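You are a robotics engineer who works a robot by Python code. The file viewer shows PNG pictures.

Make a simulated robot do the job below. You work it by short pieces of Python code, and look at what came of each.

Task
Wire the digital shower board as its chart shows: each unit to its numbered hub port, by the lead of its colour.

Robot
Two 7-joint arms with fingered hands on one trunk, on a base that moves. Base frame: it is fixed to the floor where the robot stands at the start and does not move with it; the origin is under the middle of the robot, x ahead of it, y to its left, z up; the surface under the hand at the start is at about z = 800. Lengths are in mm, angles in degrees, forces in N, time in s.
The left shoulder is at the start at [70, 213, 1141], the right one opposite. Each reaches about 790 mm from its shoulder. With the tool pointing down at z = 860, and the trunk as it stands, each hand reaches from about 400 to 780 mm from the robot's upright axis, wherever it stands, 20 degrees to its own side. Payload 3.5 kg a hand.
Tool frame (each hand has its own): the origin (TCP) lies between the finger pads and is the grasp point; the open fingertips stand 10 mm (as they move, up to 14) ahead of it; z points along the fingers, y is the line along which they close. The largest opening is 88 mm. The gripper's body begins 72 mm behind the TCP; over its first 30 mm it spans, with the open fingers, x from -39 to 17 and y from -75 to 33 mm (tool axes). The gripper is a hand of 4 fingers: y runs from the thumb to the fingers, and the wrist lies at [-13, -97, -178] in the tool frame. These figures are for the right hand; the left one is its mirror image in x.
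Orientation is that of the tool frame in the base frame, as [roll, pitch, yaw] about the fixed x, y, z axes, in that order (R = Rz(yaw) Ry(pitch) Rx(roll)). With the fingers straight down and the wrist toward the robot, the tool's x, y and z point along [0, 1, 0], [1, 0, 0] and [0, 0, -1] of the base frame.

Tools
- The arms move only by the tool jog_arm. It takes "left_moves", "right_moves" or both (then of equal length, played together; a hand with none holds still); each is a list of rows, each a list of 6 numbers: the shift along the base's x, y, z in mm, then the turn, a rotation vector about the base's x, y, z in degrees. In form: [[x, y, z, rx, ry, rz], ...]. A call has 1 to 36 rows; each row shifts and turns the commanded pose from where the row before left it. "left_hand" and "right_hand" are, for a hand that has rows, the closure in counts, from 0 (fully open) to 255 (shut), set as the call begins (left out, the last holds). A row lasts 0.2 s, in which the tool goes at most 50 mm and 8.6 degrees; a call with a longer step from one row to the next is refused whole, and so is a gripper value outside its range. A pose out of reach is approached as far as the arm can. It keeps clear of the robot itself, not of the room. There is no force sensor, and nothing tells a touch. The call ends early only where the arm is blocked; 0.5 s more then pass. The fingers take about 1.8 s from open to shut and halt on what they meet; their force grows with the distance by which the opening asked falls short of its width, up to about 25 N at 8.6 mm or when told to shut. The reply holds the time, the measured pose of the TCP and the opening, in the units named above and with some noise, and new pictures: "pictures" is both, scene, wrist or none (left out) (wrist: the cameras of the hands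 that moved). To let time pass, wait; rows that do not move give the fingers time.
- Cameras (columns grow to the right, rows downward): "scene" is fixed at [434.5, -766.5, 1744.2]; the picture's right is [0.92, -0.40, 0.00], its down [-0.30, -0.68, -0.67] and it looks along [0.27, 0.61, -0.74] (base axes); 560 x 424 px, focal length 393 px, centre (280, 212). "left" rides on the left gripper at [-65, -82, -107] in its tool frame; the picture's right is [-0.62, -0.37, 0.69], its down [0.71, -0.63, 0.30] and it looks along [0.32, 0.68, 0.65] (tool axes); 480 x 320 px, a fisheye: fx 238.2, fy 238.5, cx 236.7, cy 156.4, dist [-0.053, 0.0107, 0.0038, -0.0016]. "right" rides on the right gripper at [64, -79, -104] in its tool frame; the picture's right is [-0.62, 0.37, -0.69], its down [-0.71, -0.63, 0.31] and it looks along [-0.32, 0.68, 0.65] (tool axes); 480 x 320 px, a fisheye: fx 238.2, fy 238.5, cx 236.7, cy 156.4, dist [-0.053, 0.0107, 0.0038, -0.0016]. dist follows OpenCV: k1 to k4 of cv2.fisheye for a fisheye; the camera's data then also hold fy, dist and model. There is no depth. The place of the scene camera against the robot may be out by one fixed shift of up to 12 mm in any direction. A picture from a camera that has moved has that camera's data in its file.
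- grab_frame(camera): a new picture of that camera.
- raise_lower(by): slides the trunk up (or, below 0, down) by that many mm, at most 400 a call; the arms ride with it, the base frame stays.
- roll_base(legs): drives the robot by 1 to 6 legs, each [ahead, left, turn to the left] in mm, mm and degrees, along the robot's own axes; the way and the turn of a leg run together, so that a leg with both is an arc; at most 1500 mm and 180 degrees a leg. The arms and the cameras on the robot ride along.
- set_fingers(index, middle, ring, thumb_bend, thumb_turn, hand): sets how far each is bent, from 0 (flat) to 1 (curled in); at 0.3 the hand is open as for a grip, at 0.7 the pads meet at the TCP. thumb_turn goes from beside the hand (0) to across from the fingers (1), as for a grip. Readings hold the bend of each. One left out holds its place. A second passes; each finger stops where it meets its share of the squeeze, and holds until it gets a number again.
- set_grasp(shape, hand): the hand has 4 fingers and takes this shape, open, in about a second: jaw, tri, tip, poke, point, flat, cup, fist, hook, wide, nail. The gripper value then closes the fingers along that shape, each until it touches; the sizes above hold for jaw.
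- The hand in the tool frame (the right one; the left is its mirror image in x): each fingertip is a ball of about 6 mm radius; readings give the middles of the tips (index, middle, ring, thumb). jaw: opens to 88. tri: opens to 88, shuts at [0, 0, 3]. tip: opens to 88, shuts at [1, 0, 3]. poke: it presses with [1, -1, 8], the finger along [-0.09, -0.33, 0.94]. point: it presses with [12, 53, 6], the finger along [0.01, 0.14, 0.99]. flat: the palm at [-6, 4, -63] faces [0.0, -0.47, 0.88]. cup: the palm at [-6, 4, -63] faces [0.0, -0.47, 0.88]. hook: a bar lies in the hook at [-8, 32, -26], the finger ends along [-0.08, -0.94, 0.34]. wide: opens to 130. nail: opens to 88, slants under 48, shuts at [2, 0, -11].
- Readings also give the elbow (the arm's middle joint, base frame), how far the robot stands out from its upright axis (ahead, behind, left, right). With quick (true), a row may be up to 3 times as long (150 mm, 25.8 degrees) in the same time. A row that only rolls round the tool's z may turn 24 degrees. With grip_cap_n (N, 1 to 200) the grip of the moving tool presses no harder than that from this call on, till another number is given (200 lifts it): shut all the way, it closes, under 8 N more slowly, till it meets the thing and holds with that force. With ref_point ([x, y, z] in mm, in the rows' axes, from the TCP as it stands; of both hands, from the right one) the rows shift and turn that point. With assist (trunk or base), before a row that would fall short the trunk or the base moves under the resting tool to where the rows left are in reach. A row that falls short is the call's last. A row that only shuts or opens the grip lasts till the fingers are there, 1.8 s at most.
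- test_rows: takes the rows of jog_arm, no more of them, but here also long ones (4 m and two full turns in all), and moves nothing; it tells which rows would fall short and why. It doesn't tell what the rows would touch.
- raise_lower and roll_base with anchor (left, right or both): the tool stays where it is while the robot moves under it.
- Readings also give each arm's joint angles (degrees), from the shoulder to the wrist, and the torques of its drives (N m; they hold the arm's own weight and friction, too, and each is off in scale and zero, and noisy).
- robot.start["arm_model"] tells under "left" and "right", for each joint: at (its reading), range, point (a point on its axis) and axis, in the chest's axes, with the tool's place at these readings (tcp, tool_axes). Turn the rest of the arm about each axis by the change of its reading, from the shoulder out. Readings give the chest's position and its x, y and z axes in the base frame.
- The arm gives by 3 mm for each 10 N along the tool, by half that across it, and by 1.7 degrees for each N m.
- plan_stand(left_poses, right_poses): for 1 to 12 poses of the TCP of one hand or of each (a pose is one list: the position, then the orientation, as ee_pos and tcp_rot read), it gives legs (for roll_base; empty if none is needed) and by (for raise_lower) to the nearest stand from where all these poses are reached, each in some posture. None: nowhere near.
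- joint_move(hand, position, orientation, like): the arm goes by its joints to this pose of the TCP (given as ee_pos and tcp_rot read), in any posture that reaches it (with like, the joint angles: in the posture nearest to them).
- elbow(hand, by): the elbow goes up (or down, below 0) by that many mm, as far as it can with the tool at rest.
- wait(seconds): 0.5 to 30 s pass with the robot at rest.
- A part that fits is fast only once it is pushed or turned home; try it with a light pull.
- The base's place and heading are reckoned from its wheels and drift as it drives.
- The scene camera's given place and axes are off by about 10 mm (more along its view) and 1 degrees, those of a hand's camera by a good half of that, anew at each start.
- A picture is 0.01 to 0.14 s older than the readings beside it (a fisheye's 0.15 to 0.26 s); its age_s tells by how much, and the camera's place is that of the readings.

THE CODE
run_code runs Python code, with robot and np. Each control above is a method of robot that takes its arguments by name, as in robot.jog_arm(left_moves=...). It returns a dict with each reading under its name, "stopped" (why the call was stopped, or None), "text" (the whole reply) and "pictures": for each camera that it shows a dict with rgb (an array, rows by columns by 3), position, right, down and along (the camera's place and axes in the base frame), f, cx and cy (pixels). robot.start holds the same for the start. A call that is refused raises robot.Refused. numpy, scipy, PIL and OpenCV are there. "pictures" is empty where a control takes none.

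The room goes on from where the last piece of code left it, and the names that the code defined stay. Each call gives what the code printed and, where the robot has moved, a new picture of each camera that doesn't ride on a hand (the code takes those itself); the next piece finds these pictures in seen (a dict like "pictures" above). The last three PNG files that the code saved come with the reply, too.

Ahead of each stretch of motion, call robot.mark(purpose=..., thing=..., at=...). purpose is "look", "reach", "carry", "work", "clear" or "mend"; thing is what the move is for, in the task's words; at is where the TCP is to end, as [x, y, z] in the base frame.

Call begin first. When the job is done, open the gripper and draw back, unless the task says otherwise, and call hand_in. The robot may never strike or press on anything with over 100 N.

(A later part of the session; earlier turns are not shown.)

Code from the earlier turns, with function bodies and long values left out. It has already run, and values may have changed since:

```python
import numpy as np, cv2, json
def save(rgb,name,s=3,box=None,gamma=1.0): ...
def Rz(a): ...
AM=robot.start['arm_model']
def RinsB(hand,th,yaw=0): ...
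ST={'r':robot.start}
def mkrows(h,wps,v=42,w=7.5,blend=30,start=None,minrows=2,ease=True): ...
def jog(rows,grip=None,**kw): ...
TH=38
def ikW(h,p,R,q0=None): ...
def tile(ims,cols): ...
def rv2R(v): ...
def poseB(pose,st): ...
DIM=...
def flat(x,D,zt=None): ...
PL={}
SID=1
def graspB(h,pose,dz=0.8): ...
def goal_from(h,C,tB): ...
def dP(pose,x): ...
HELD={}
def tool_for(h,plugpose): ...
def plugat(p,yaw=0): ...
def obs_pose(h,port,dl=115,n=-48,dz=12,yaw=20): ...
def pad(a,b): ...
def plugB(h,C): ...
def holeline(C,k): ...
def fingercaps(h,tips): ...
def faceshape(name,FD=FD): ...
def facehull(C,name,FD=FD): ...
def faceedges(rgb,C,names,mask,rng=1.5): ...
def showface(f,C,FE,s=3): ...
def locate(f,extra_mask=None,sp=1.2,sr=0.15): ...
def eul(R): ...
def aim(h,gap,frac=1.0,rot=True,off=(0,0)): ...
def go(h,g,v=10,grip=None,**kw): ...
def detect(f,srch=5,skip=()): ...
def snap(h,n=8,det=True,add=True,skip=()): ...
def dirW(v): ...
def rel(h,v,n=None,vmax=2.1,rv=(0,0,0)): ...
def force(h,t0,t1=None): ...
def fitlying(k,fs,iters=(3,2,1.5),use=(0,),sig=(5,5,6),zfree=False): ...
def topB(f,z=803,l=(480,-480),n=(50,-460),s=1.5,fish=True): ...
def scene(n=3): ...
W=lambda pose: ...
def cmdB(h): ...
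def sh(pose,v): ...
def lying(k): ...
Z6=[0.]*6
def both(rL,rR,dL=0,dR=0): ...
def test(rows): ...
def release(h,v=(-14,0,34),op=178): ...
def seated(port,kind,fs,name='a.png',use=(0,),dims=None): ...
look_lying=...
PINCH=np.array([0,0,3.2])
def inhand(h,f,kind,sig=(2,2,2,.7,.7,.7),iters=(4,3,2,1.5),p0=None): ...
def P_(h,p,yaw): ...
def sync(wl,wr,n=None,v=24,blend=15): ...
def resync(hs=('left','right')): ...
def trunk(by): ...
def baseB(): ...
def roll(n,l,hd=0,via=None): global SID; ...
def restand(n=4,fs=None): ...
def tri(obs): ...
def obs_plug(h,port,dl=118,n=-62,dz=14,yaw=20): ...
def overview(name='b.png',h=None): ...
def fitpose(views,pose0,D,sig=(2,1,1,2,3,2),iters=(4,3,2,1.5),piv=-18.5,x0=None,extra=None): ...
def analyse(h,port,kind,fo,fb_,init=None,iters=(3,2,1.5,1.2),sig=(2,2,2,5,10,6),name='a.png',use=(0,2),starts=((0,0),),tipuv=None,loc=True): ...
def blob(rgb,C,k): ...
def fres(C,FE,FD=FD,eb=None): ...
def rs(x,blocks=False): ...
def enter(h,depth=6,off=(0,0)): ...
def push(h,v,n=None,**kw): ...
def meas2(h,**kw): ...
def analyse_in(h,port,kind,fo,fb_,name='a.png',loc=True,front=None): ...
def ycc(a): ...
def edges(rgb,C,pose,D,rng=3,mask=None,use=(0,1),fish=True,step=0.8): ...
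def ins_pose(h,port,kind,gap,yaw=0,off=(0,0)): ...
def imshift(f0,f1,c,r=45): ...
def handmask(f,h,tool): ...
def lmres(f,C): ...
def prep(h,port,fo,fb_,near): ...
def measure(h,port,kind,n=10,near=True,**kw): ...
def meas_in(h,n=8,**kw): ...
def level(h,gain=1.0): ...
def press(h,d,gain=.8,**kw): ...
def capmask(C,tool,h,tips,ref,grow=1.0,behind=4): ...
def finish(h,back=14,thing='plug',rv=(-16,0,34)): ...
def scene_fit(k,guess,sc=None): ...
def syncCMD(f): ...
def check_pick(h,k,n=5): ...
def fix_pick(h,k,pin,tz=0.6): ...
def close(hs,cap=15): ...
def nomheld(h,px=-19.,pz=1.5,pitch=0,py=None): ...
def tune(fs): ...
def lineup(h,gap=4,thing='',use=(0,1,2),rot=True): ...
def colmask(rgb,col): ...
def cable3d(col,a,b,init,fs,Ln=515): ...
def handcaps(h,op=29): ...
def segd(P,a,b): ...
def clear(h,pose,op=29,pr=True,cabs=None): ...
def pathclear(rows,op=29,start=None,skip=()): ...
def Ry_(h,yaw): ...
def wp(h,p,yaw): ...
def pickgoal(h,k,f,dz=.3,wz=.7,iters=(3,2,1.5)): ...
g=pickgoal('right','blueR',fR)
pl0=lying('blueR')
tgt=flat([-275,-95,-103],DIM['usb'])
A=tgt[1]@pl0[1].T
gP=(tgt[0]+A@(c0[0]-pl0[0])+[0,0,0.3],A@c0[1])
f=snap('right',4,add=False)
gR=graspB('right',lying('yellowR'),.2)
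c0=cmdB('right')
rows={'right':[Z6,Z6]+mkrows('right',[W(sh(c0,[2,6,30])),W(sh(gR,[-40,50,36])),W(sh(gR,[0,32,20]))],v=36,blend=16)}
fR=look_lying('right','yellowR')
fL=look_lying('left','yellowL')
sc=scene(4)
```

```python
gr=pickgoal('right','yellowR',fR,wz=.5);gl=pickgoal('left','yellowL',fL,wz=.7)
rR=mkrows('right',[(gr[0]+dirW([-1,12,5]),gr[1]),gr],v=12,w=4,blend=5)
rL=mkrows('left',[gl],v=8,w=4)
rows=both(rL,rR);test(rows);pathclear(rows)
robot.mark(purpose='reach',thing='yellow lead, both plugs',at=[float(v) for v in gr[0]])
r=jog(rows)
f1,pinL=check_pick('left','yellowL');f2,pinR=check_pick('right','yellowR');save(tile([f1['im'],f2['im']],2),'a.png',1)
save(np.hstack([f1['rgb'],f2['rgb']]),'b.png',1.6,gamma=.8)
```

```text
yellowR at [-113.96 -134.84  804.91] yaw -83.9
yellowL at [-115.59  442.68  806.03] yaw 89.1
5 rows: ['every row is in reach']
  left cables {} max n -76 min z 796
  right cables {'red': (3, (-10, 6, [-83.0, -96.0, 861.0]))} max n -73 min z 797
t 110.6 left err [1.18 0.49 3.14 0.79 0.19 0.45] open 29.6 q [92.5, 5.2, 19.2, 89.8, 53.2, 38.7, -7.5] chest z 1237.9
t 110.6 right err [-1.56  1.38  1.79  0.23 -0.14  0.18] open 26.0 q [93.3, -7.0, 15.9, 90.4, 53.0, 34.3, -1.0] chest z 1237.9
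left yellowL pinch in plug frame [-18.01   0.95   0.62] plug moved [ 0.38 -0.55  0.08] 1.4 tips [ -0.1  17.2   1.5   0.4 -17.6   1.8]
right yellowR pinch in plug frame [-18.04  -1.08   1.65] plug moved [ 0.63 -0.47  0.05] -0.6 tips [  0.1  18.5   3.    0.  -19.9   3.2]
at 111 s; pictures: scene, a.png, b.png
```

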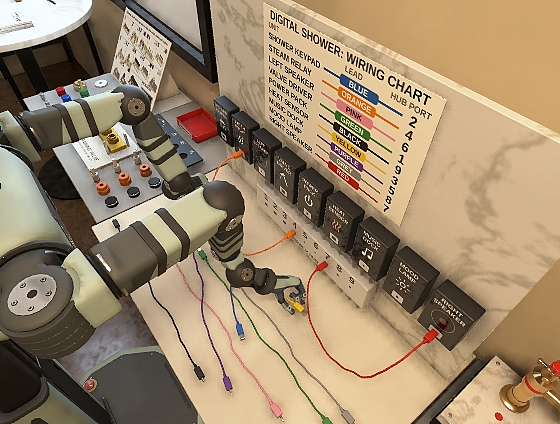

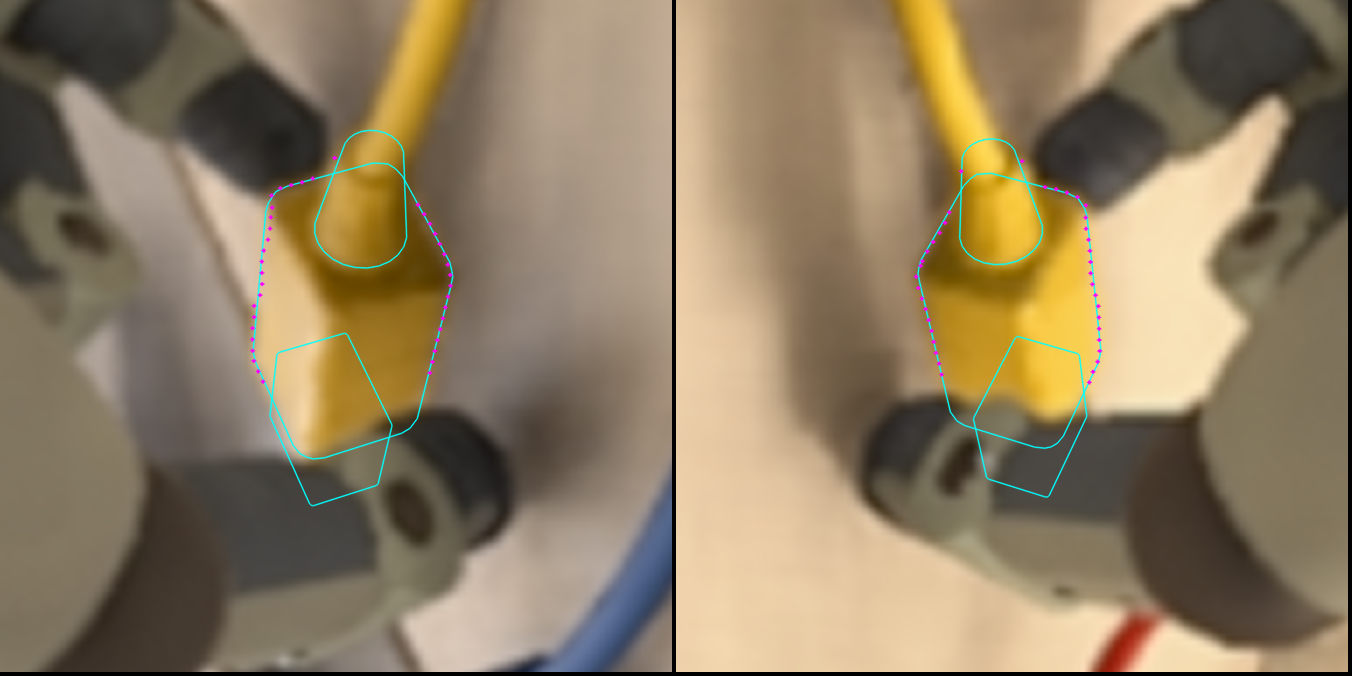

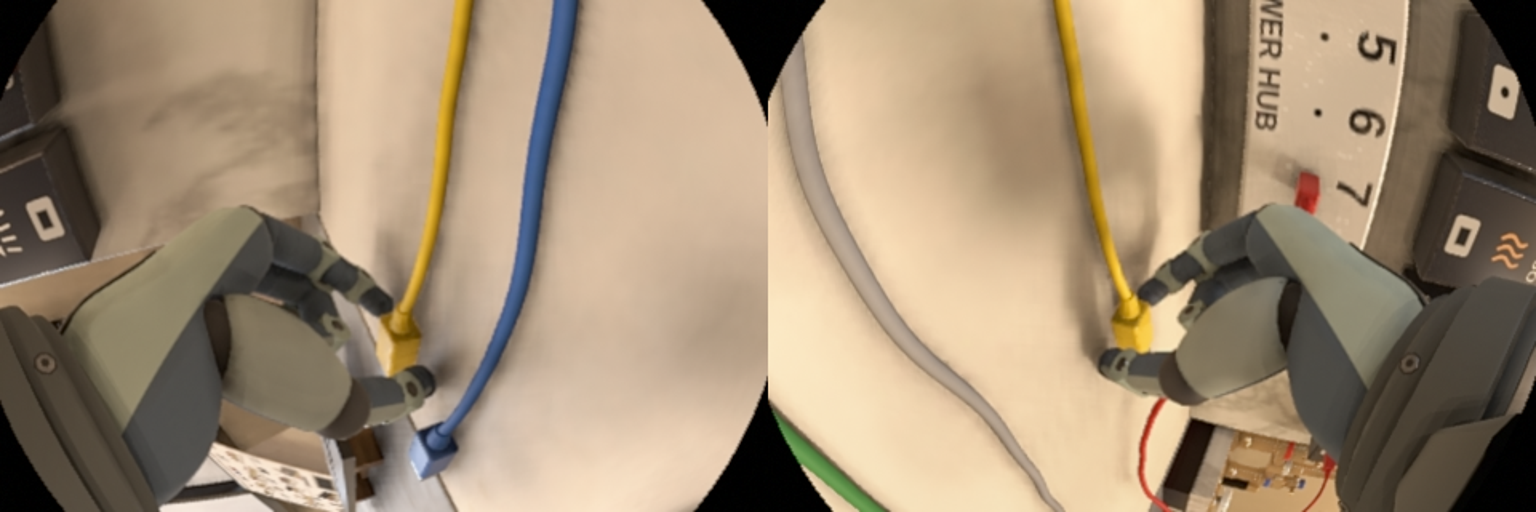

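```python
def close(hs,cap=15):
    r=jog({h:[Z6,Z6] for h in hs},{h:255 for h in hs},grip_cap_n=cap);print([r[h+'_fingertips'][::3] for h in hs])
close(['left','right'],15)
ims=[]
for h in ('left','right'):
    f=snap(h,5,add=False);ps,x,sd,im=inhand(h,f,'usb',sig=(2,2,2,3,4,3),p0=HELD[h]);ims.append(im)
    print(h,x,'pinch',ps[1].T@(PINCH-ps[0]),'rot',eul(RinsB(h,TH,0)@ps[1]));HELD[h]=ps
save(tile(ims,2),'a.png',1)
```

```text
t 111.5 left err [ 1.88 -0.21  3.04  0.53 -0.03  0.22] open 18.7 q [92.7, 5.4, 19.1, 90.0, 52.8, 38.9, -7.6] chest z 1237.8
t 111.5 right err [-0.86  0.98  1.89  0.25 -0.54  0.19] open 4.1 q [93.3, -6.9, 15.9, 90.4, 53.1, 34.5, -0.9] chest z 1237.8
[[[-1.6, 12.2, 2.2], [0.9, -9.9, 1.2]], [[-0.4, 13.0, 5.5], [0.6, -11.2, 3.2]]]
left [-2.87 -0.36  0.97  4.5  -0.82  1.  ] pinch [-15.13   0.27  -0.43] rot [ 4.95 -0.22  0.62]
right [-4.41 -1.19  1.11 -1.91  0.54  1.34] pinch [-13.61   1.06   0.62] rot [-2.    0.53  1.48]
at 112 s; pictures: scene, a.png
```

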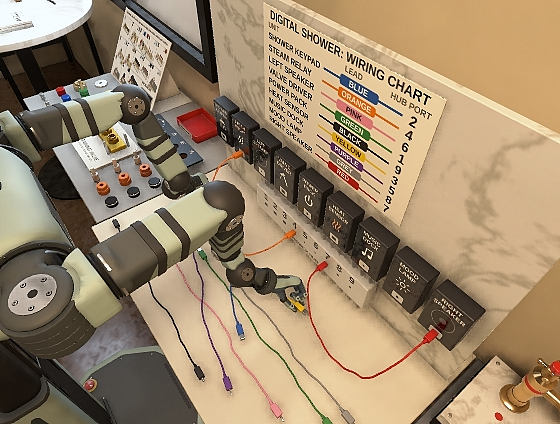

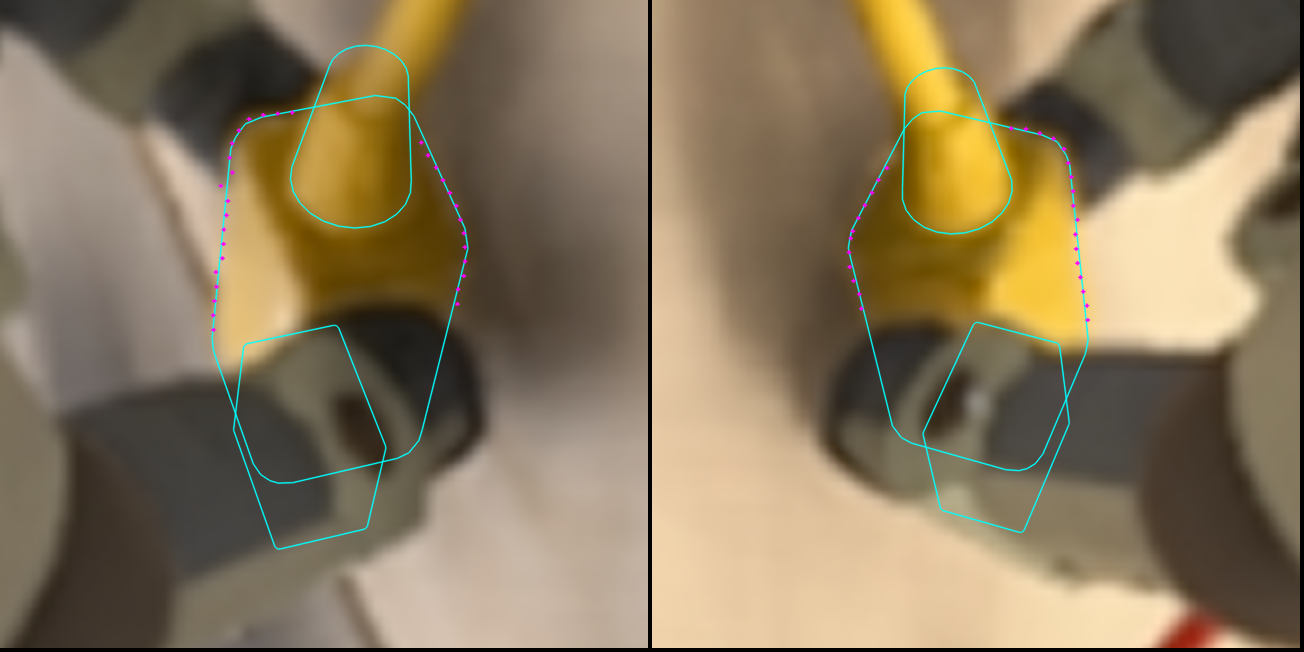

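```python
print(ST['r']['left_fingertips'],ST['r']['right_fingertips'])
HELD['left']=nomheld('left',-17.5,0.6,py=0.6);HELD['right']=nomheld('right',-17.5,1.4,py=.6)
syncCMD(f1);syncCMD(f2)
wl=[P_('left',(-128,438,830),88),P_('left',(-215,420,838),80),P_('left',(-238,330,850),62),P_('left',(-215,170,885),28),P_('left',(-120,95,892),5),W(ins_pose('left','H3','usb',14))]
wr=[P_('right',(-135,-118,822),-85),P_('right',(-205,-112,836),-82),P_('right',(-225,-125,852),-68),P_('right',(-190,-110,895),-42),P_('right',(-125,-62,905),-26),W(obs_plug('right','H3'))]
rows=sync(wl,wr,v=34,blend=20);test(rows);pathclear(rows,op=9)
for a,b in zip(wl,wr):
    pa=poseB(a,SID);pb=poseB(b,SID)
    ba=pa[0]+pa[1]@(HELD['left'][0]+HELD['left'][1]@[-38,0,0]);bb=pb[0]+pb[1]@(HELD['right'][0]+HELD['right'][1]@[-38,0,0]);print(ba.round(),bb.round(),np.linalg.norm(ba-bb).round())
```

```text
[[-1.6, 12.2, 2.2], [7.0, -2.9, -47.9], [21.2, -5.2, -53.3], [0.9, -9.9, 1.2]] [[-0.4, 13.0, 5.5], [-7.8, -3.3, -39.4], [-20.2, -6.8, -47.3], [0.6, -11.2, 3.2]]
20 rows: ["right hand would fall short: row 12 (row 12: the arm would meet the robot's body; short by 5.0 mm and 3.0 degrees; another posture of the arm reaches the last pose; with assist the robot looks for a place from which the rows are in reach)"]
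  left cables {'orange': (19, (19, 2, [-60.0, 46.0, 868.0]))} max n -25 min z 810
  right cables {'red': (0, (-9, 6, [-97.0, -101.0, 856.0]))} max n -37 min z 807
[-129.  400.  830.] [-138.  -80.  822.] 480.0
[-222.  383.  838.] [-210.  -74.  836.] 457.0
[-256.  296.  850.] [-239.  -90.  852.] 387.0
[-249.  152.  885.] [-218.  -85.  895.] 239.0
[-158.   92.  892.] [-159.  -45.  905.] 138.0
[-64.  90. 871.] [-80. -22. 881.] 114.0
at 112 s; pictures: scene
```

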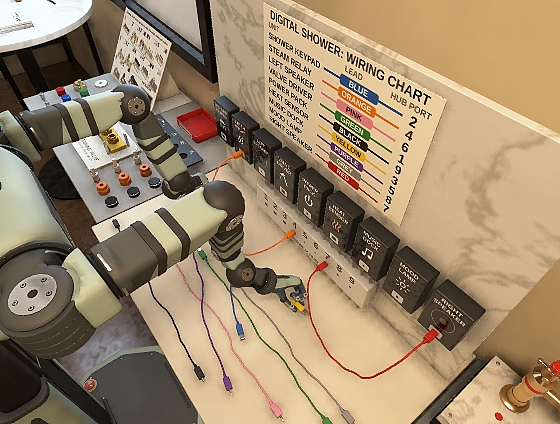

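```python
def handcaps(h,op=29):
    m=np.array([1 if h=='right' else -1,1,1.]);o=op/2+6
    c=fingercaps(h,[m*[1,o,3],0,0,m*[0,-o,2]])
    c+=[(m*[-8,30,-62],m*[-8,12,-30],9),(m*[-22,30,-66],m*[-22,10,-36],9),(m*[-8,12,-30],m*[-8,-3,-42],7),(m*[-22,10,-36],m*[-21,-6,-50],7),
        (m*[0,-24,-30],m*[-2,-38,-72],13),(m*[-10,14,-72],m*[-11,-50,-112],25),(m*[-11,-50,-112],m*[-13,-97,-178],33),(m*[64,-79,-104],m*[68,-90,-116],22)]
    return c
wl=[P_('left',(-128,440,830),88),P_('left',(-215,435,838),82),P_('left',(-236,335,850),64),P_('left',(-212,175,888),32),P_('left',(-115,95,892),6),W(ins_pose('left','H3','usb',14))]
for w3,w4 in (((-160,-100,905),-50),((-115,-62,905),-30)),(((-140,-100,910),-45),((-100,-62,905),-26)),(((-170,-130,920),-55),((-110,-70,910),-30)):
    wr=[P_('right',(-135,-120,822),-85),P_('right',(-205,-120,836),-82),P_('right',(-212,-135,860),-72),P_('right',*w3),P_('right',*w4),W(obs_plug('right','H3'))]
    rows=sync(wl,wr,v=34,blend=20)
    if test(rows): break
pathclear(rows,op=9)
```

```text
20 rows: ['every row is in reach']
  left cables {'orange': (19, (19, 2, [-60.0, 46.0, 868.0]))} max n -36 min z 811
  right cables {'red': (0, (1, 6, [-110.0, -109.0, 850.0]))} max n -50 min z 807
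at 112 s; pictures: scene
```

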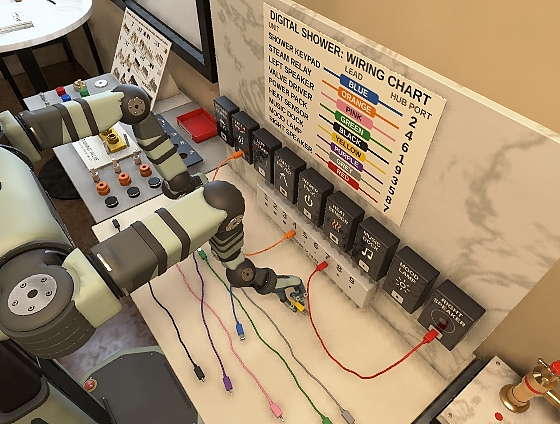

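```python
wl[1]=P_('left',(-228,428,840),80);wr[1]=P_('right',(-208,-124,840),-80)
rows=sync(wl[:2],wr[:2],v=30,blend=14);test(rows)
robot.mark(purpose='carry',thing='yellow lead to hub port 3',at=[float(v) for v in wl[-1][0]])
r=jog(rows)
sc=scene(3);save(topB(sc,fish=False),'c.png',1)
f1=snap('left',3,add=False);f2=snap('right',3,add=False);save(np.hstack([f1['rgb'],f2['rgb']]),'b.png',1.6,gamma=.8)
```

```text
7 rows: ['every row is in reach']
t 113.5 left err [-0.48  3.02 -2.32 -0.61  0.14 -0.08] open 15.5 q [92.7, 0.3, 16.7, 120.6, 76.9, 56.1, 27.6] chest z 1239.4
t 113.5 right err [1.49 0.1  0.28 0.21 0.   0.06] open 5.6 q [95.6, -12.2, 19.6, 115.6, 73.6, 42.9, 27.5] chest z 1239.4
at 114 s; pictures: scene, c.png, b.png
```

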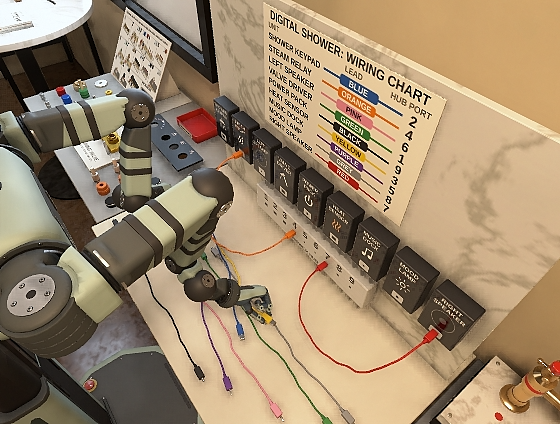

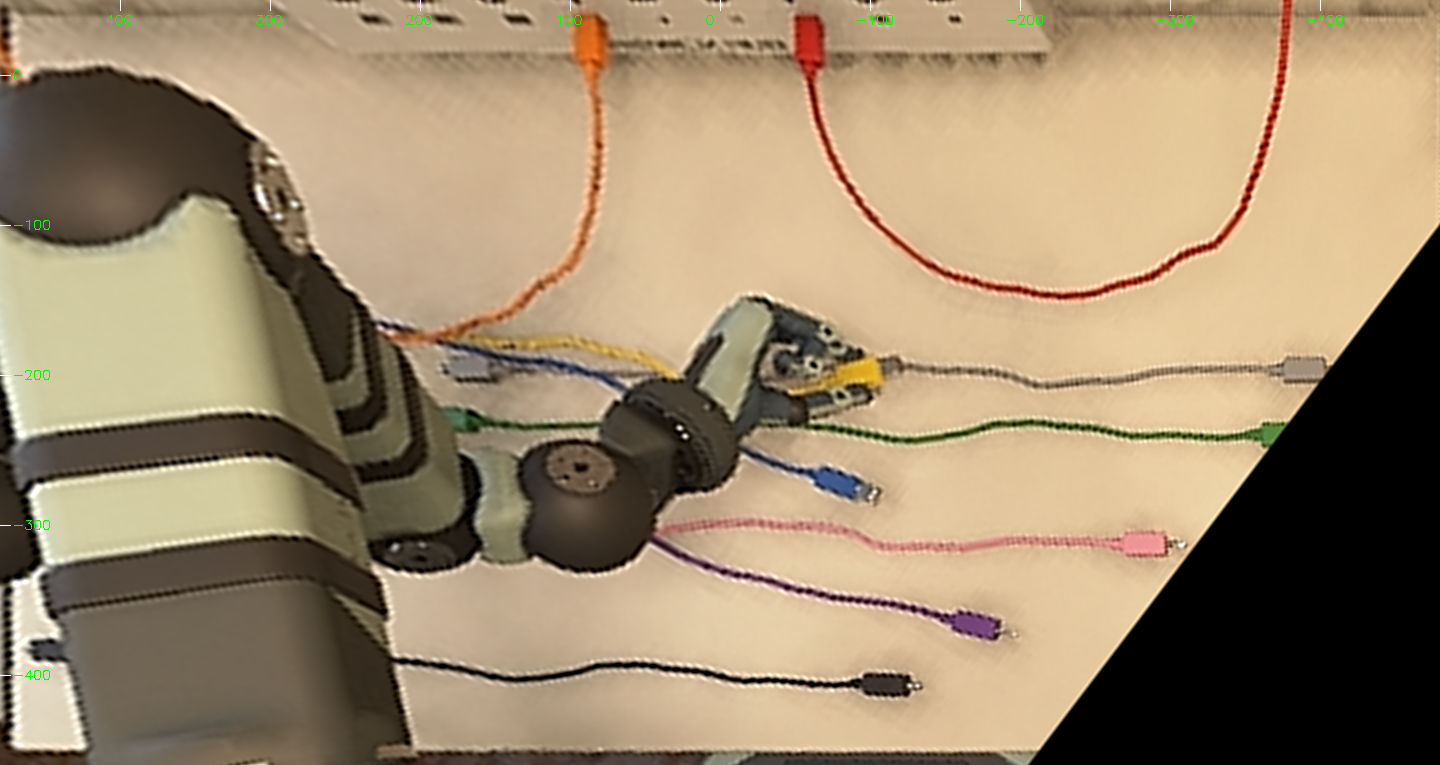

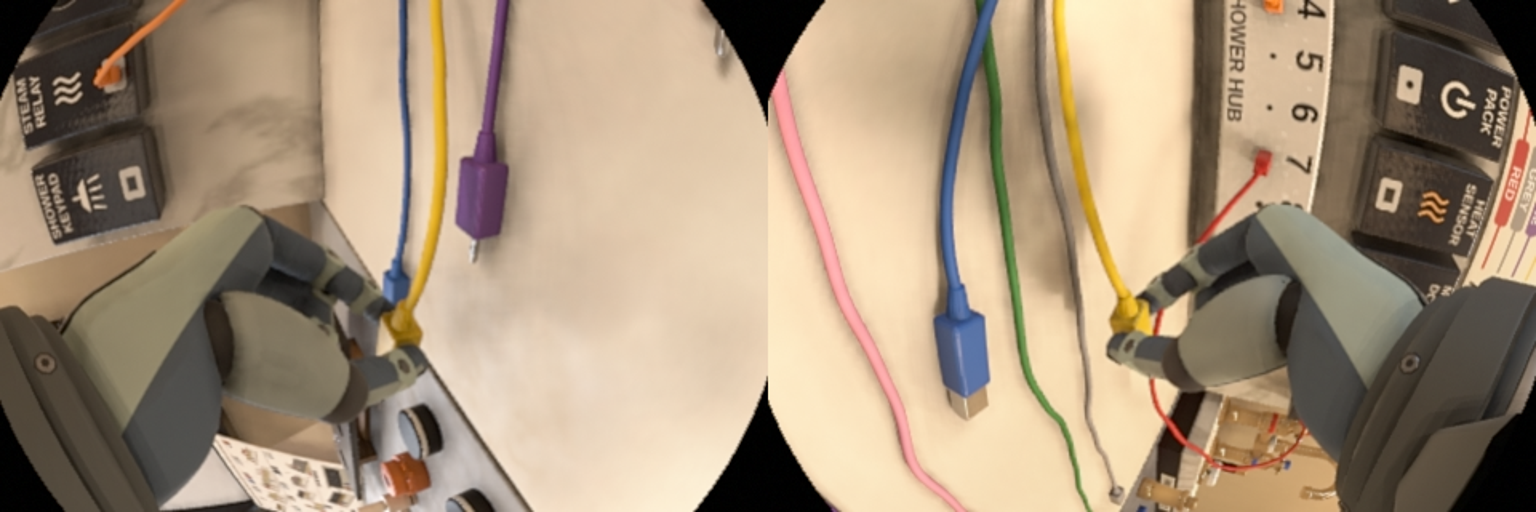

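```python
wl=[P_('left',(-268,432,852),72),P_('left',(-262,330,872),55),P_('left',(-215,175,895),30),P_('left',(-115,95,894),6),W(ins_pose('left','H3','usb',14))]
wr=[P_('right',(-220,-142,852),-77),P_('right',(-212,-145,875),-68),P_('right',(-160,-105,908),-50),P_('right',(-115,-62,905),-30),W(obs_plug('right','H3'))]
rows=sync(wl,wr,v=32,blend=12);ok=test(rows);pathclear(rows,op=9)
if ok:
    r=jog(rows)
    ps=measure('left','H3','usb',near=False,starts=[(0,0),(6,0),(-4,0)],use=(0,1,2))
    overview(h='left')
```

```text
18 rows: ['left hand would fall short: row 3, 4, 5 (row 3: joint 2, 5 at its end (1 is at the shoulder); short by 18.0 mm and 4.0 degrees; another posture of the arm reaches the last pose; with assist the robot looks for a place from which the rows are in reach)']
  left cables {'orange': (17, (19, 2, [-60.0, 46.0, 868.0]))} max n -36 min z 837
  right cables {} max n -50 min z 838
at 114 s; pictures: scene
```

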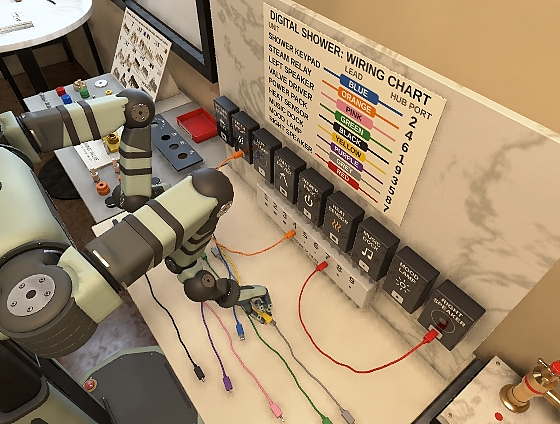

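```python
print(AM['left']['range'],AM['right']['range'])
def PP(h,p,yaw,pitch=0,rl=0): return W(tool_for(h,(np.array(p,float),Rz(yaw)@rv2R([0,pitch,0])@rv2R([rl,0,0]))))
def qpath(h,wps,pr=True):
    q=np.array(ST['r'][h+'_joint angles'],float);lo,hi=np.array(AM[h]['range']).T;out=[]
    for p,R in wps:
        o=ikW(h,p,R,q);q=np.array(o[0] if isinstance(o,tuple) else o);out.append(o)
        if pr: print(o)
    return out
def okrows(rows):
    r=robot.test_rows(**{h+'_moves':v for h,v in rows.items()});return 'short' not in r['text']
for n_ in (-250,-268):
  for yw in (60,72,85):
    print(n_,yw,[(pt,rl) for pt in (-15,0,15) for rl in (-15,0,15) if okrows({'left':mkrows('left',[PP('left',(n_,432,852),yw,pt,rl)])})])
```

```text
[[-66.0, 170.0], [-23.0, 147.0], [-147.0, 147.0], [2.0, 144.0], [-84.0, 84.0], [-115.0, 115.0], [-172.0, 172.0]] [[-66.0, 170.0], [-23.0, 147.0], [-147.0, 147.0], [2.0, 144.0], [-84.0, 84.0], [-115.0, 115.0], [-172.0, 172.0]]
-250 60 [(-15, 15), (0, 15), (15, -15), (15, 15)]
-250 72 [(-15, 15), (0, 0), (0, 15), (15, 0), (15, 15)]
-250 85 [(-15, 0), (-15, 15), (0, 0), (0, 15), (15, 0), (15, 15)]
-268 60 [(-15, 15), (0, 15), (15, 15)]
-268 72 [(-15, 15), (0, 0), (0, 15), (15, 15)]
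-268 85 [(-15, 0), (-15, 15), (0, 0), (0, 15), (15, 0), (15, 15)]
at 114 s; pictures: scene
```

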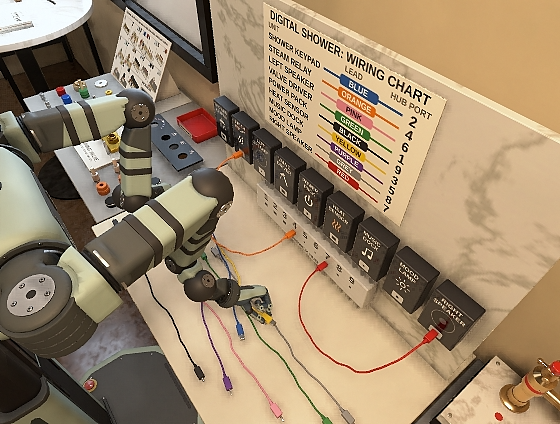

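```python
wl=[PP('left',(-268,432,852),78,0,16),PP('left',(-262,330,872),62,0,20),PP('left',(-215,175,895),34,0,12),PP('left',(-115,95,894),6),W(ins_pose('left','H3','usb',14))]
rows=sync(wl,wr,v=32,blend=12);ok=test(rows);pathclear(rows,op=9)
if ok:
    r=jog(rows)
    ps=measure('left','H3','usb',near=False,starts=[(0,0),(6,0),(-4,0)],use=(0,1,2))
    overview(h='left')
```

```text
20 rows: ['every row is in reach']
  left cables {'orange': (19, (19, 2, [-60.0, 46.0, 868.0]))} max n -36 min z 835
  right cables {} max n -50 min z 836
t 118.7 left err [ 0.47  1.72 -2.91  0.03  0.62  0.12] open 13.5 q [99.9, -3.8, 19.0, 79.4, -18.7, 14.2, -100.6] chest z 1239.0
t 118.7 right err [-0.13  1.17  0.01 -0.08  0.01  0.14] open 4.0 q [108.0, -8.0, -14.6, 98.5, -40.6, 36.3, -83.7] chest z 1239.0
  start 0 0 score 105.2 [-12.85  -0.38  -1.38] [ 4.49 -5.96 -0.4 ]
  start 6 0 score 104.6 [-12.88  -0.31  -1.43] [ 4.47 -5.87 -0.3 ]
  start -4 0 score 105.9 [-12.85  -0.41  -1.38] [ 4.56 -5.96 -0.45]
cams [-1.53 -0.79 -0.3  -0.02 -0.18 -0.07] 2 119 [ 0.87 -1.15 -0.99 -0.26 -0.14  0.05] 1 184
change [ 2.05 -0.85 -1.28  4.42 -6.39 -0.48] score 106.0 | TIP [-12.85  -0.41  -1.38] front [-24.59  -0.27  -2.6 ] rot [ 4.56 -5.96 -0.45] pinch [-19.35   1.59   1.87]
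at 119 s; pictures: scene, a.png, b.png
```

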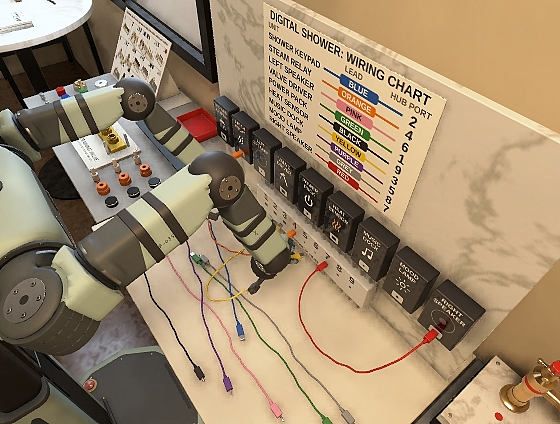

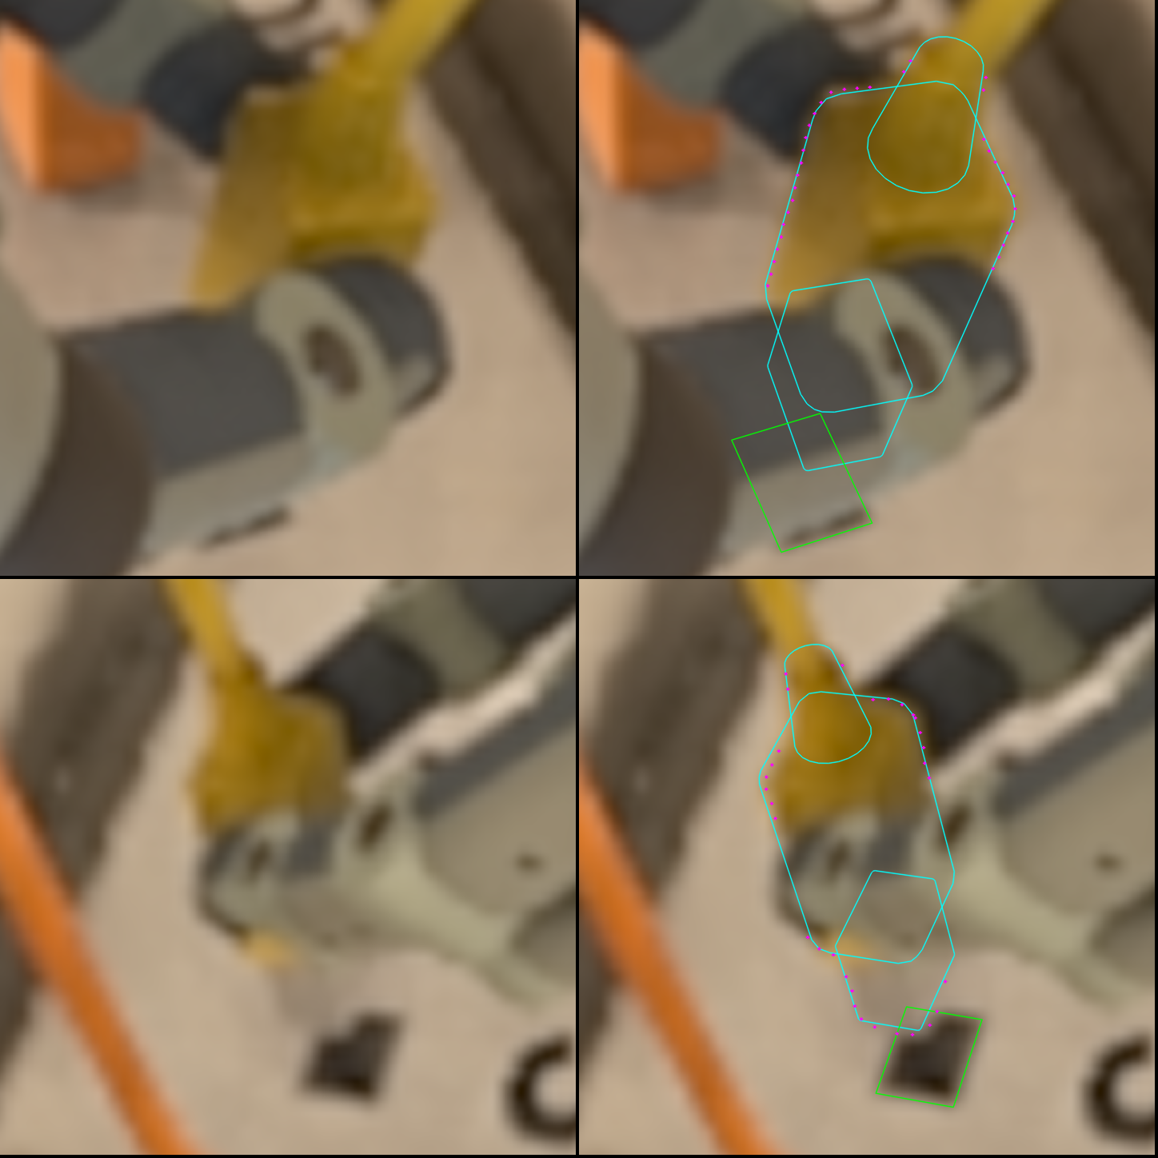

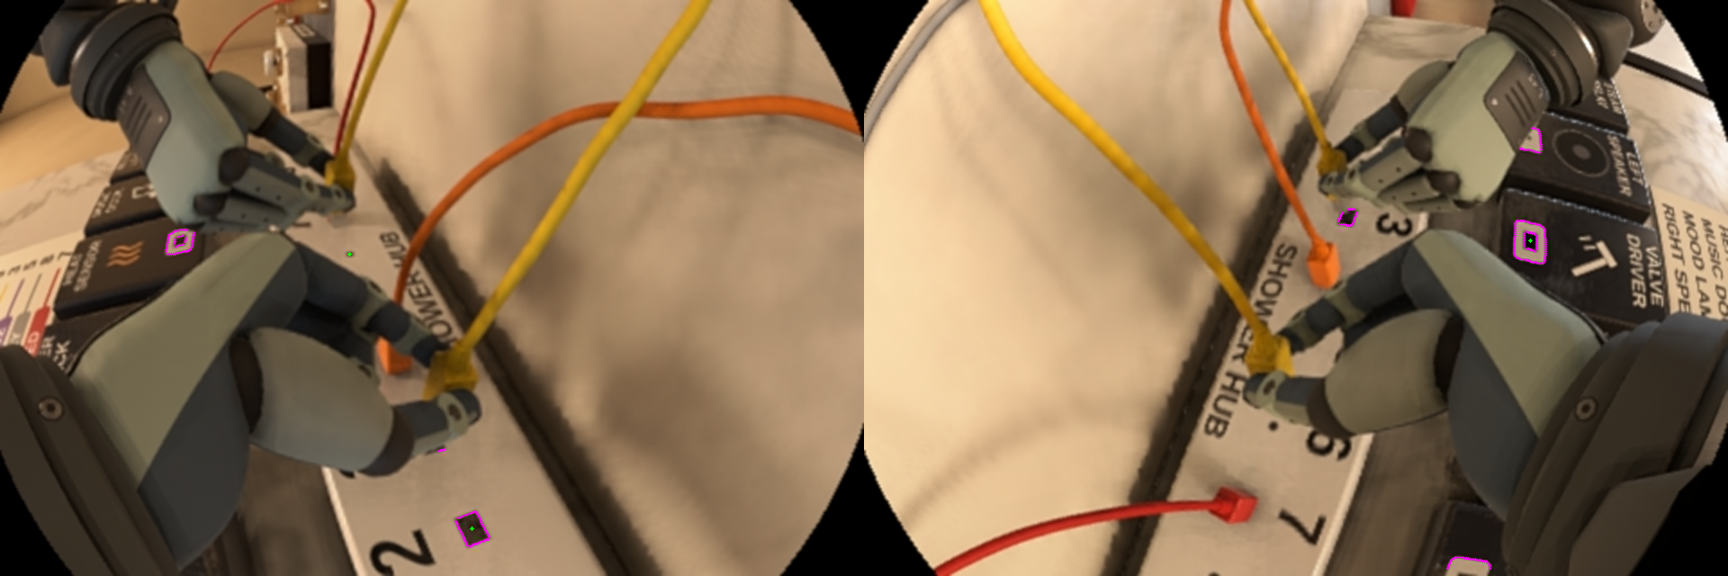

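```python
ps=lineup('left',4,'yellow lead into hub port 3')
sc=scene(3);save(topB(sc,fish=False),'c.png',1)
```

```text
t 120.1 left err [ 0.62  1.5  -4.18  0.04  0.63 -0.58] open 14.5 q [98.1, -1.1, 20.0, 73.4, -21.8, 4.6, -96.8] chest z 1239.0
cams [-1.37 -0.74  0.21  0.18 -0.69 -0.02] 3 117 [ 0.09 -0.52 -1.01 -0.21 -0.06 -0.08] 2 147
change [-0.19  0.33  0.21 -1.08 -0.2  -2.35] score 112.0 | TIP [-3.95 -1.43 -0.15] front [-15.74  -0.82  -0.3 ] rot [-0.86 -0.7  -2.97] pinch [-19.2    1.2    1.68]
at 120 s; pictures: scene, a.png, c.png
```

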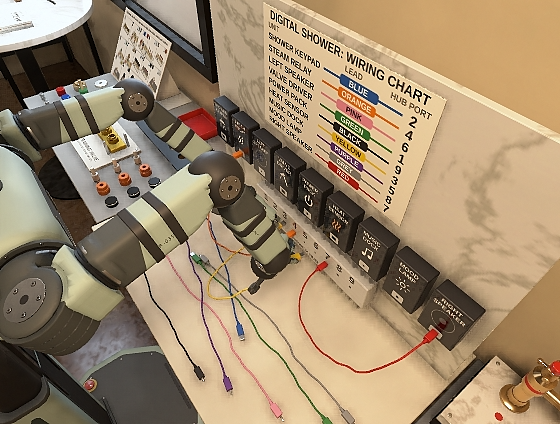

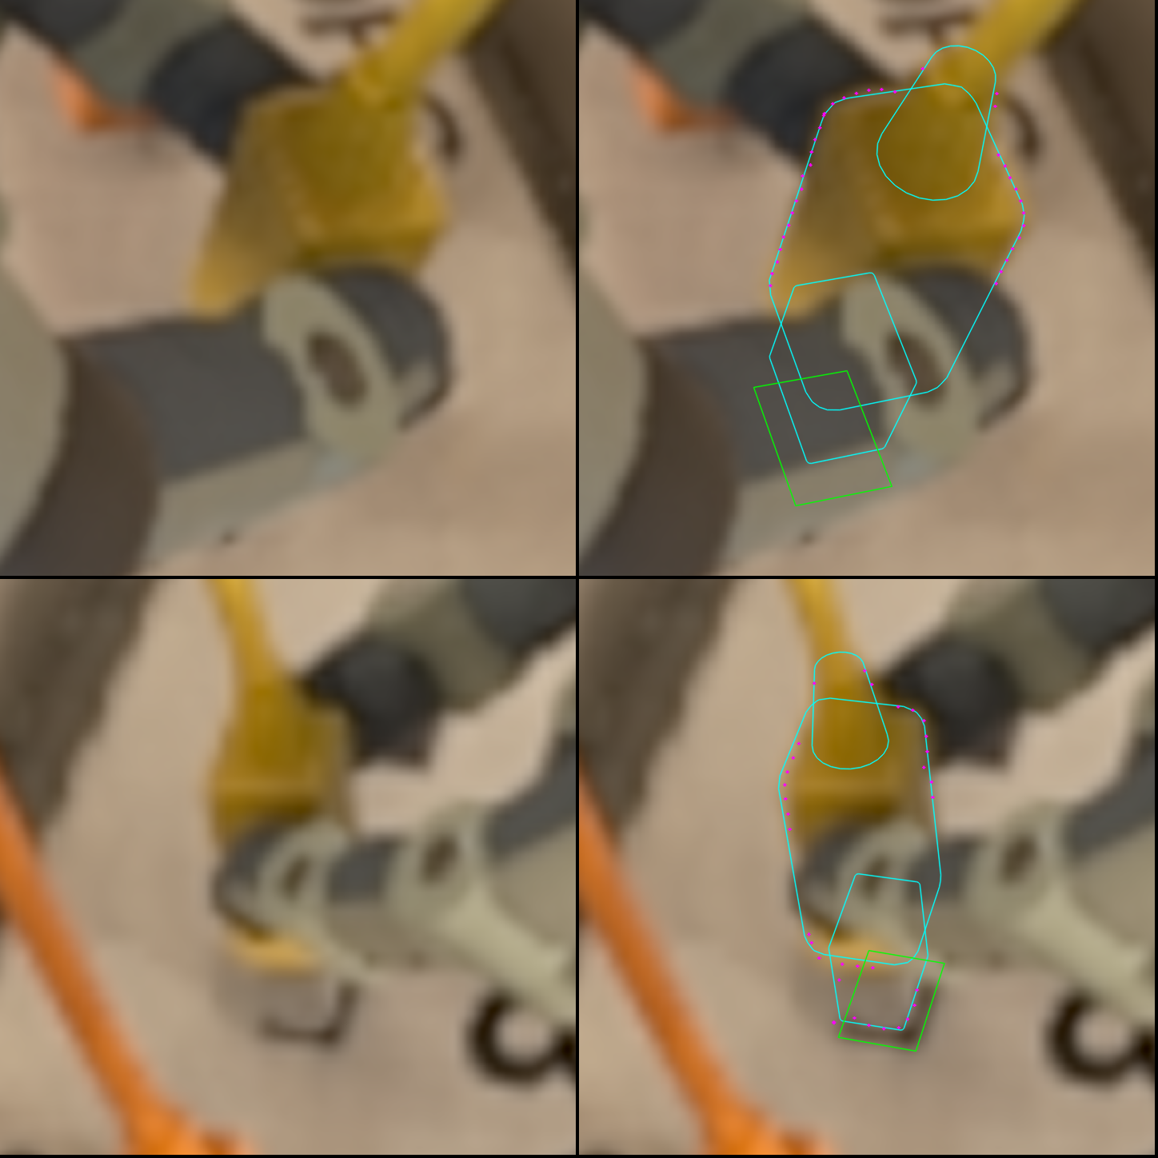

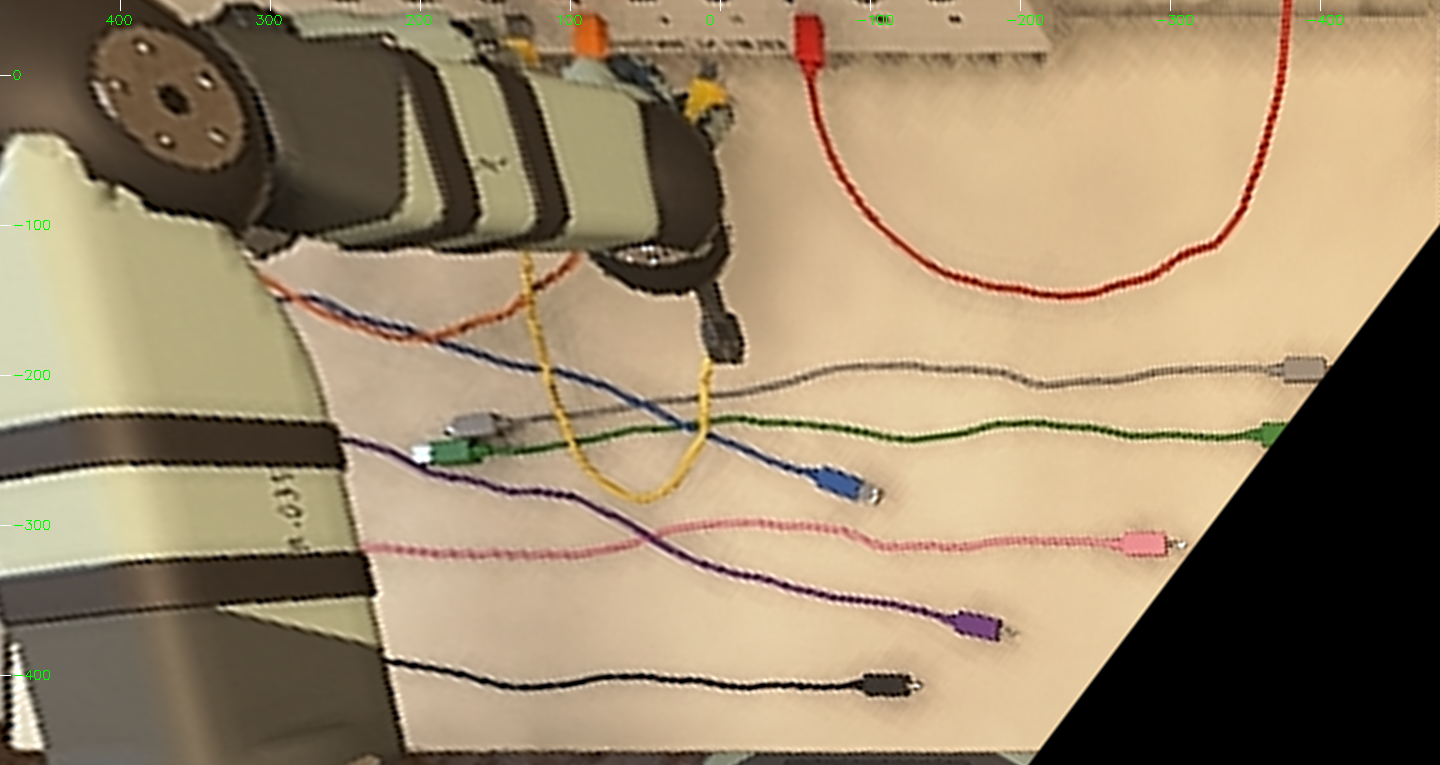

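```python
r=enter('left',7,off=(-.3,0))
ps=measure('left','H3','usb',iters=(2,1.5,1.2),sig=(2,1,1,3,3,2),use=(0,2))
```

```text
t 121.7 left err [-1.75 -0.62 -1.83  0.07  0.85 -0.63] open 14.2 q [97.2, -1.2, 20.0, 70.5, -21.9, 2.4, -96.1] chest z 1239.0
[[-0.6, 11.8, 3.4], [-0.3, -10.7, 1.4]] F [ 6.27 -1.4  -2.4 ]
cams [-1.99  0.78 -0.91 -0.05 -0.19 -0.04] 4 143 [ 0.32 -0.33 -1.26 -0.22 -0.12 -0.14] 2 156
change [-1.43 -0.37 -0.42 -1.47  1.51  0.52] score 99.0 | TIP [ 2.11 -0.45 -0.38] front [-9.68  0.08 -0.08] rot [-2.46  1.56 -2.51] pinch [-17.81   1.51   2.16]
at 122 s; pictures: scene, a.png
```

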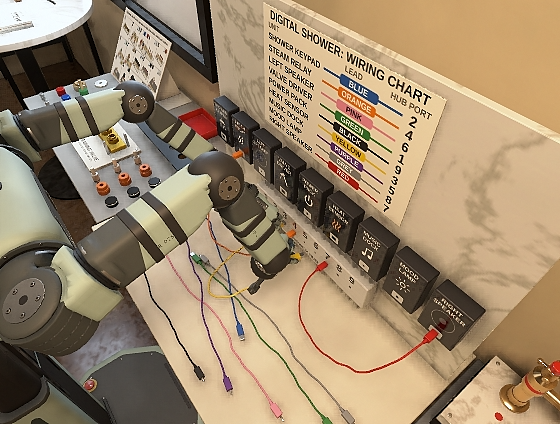

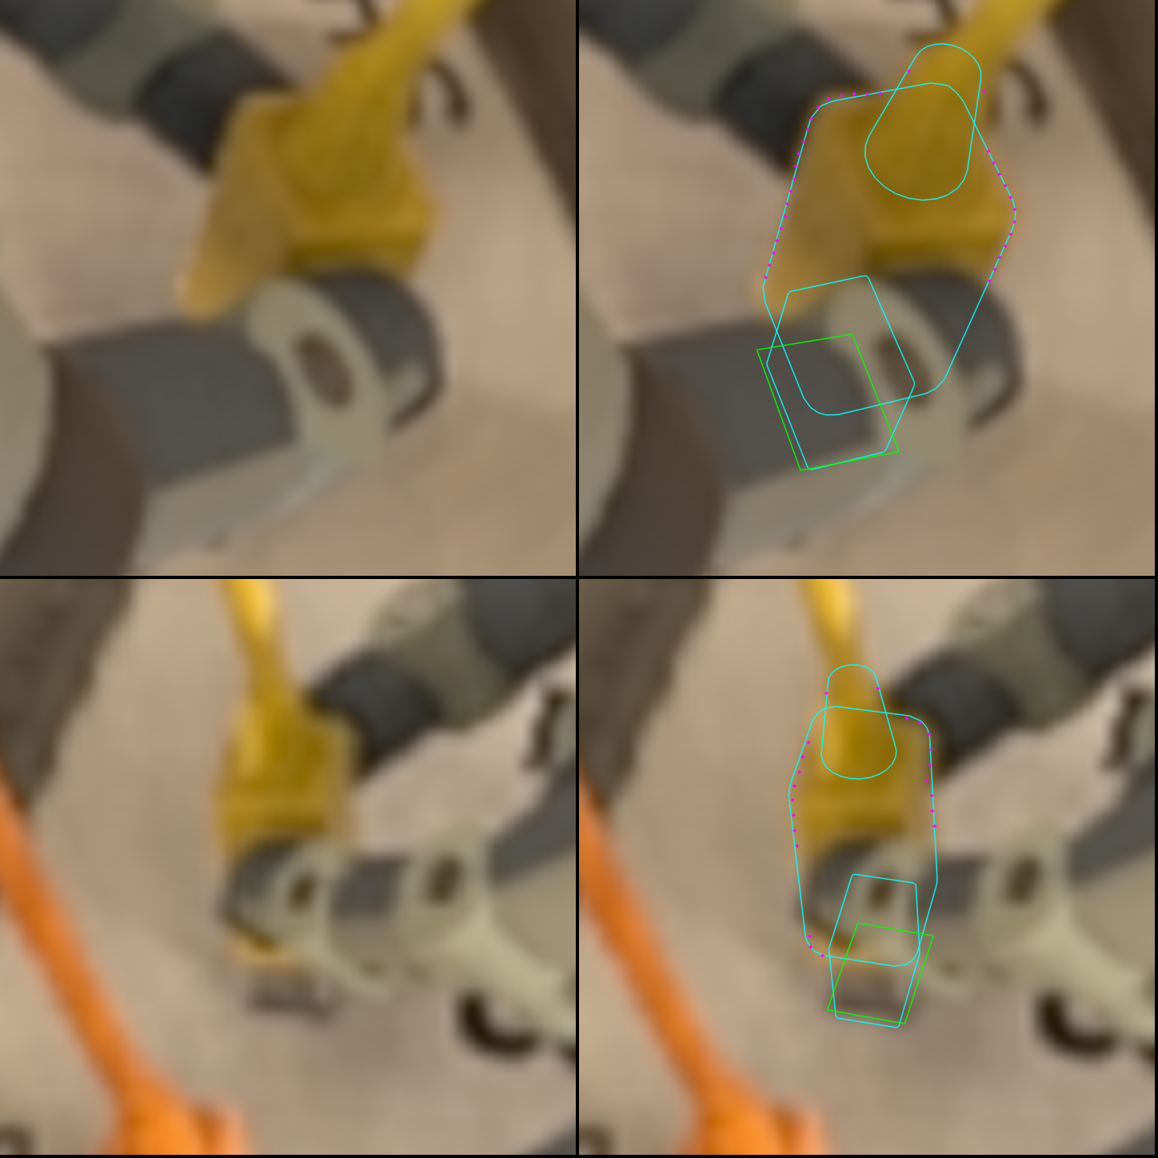

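```python
r=press('left',8,.6)
ps=meas_in('left')
```

```text
level [-0.   -0.54 -0.25]
t 123.0 left err [-5.68 -1.38 -3.89 -0.06  1.02 -0.78] open 15.2 q [96.3, -1.5, 20.0, 68.0, -21.9, 0.5, -95.5] chest z 1239.0
[[-0.4, 11.1, 1.5], [-0.7, -10.6, 1.0]] F [11.17 -1.33 -2.16]
IN: score 101.0 front [-5.87 -0.04  0.13] +- 0.14 depth 5.9 rot [-2.18  1.19 -1.22] pinch [-17.47   1.45   1.78]
at 123 s; pictures: scene, a.png
```

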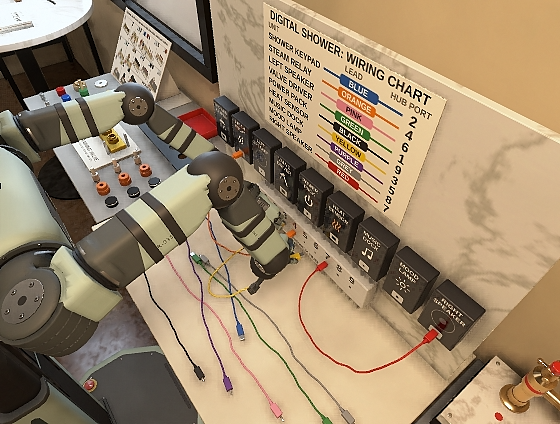

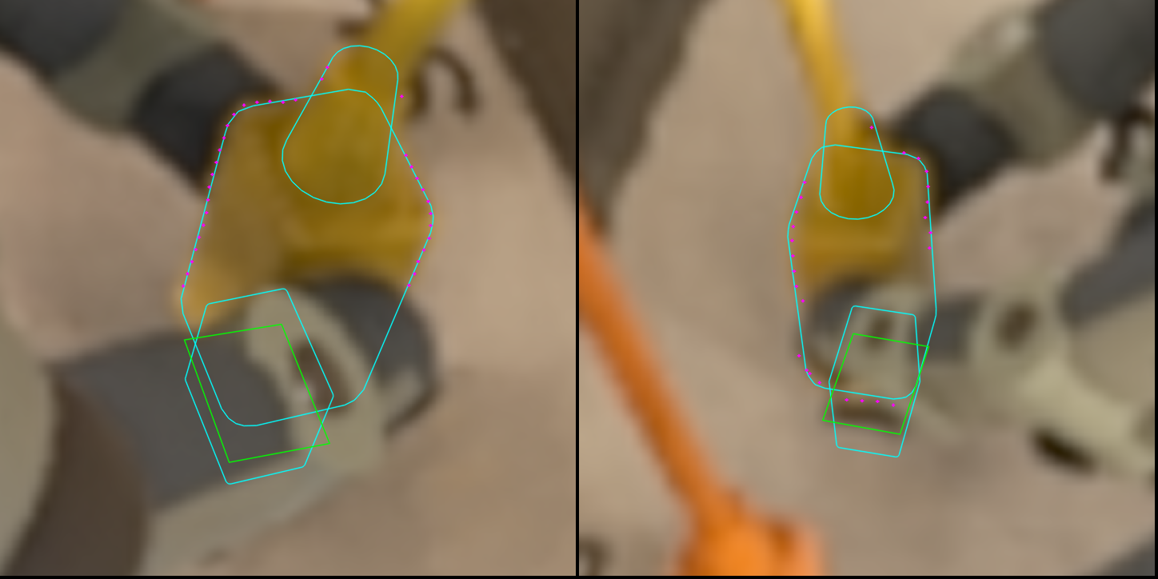

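```python
r=press('left',10,.5)
ps=meas_in('left')
```

```text
level [-0.   -0.18 -0.25]
t 124.1 left err [-8.2  -2.62 -3.24 -0.03  1.23 -0.83] open 14.5 q [94.9, -2.1, 20.1, 64.4, -21.7, -1.8, -94.6] chest z 1239.2
[[-0.4, 10.9, 3.7], [-2.4, -10.9, 0.4]] F [16.96 -2.99 -4.52]
IN: score 102.0 front [-0.95 -0.28  0.13] +- 0.13 depth 10.8 rot [-2.12 -0.7   3.49] pinch [-15.14   0.95   1.71]
at 124 s; pictures: scene, a.png
```

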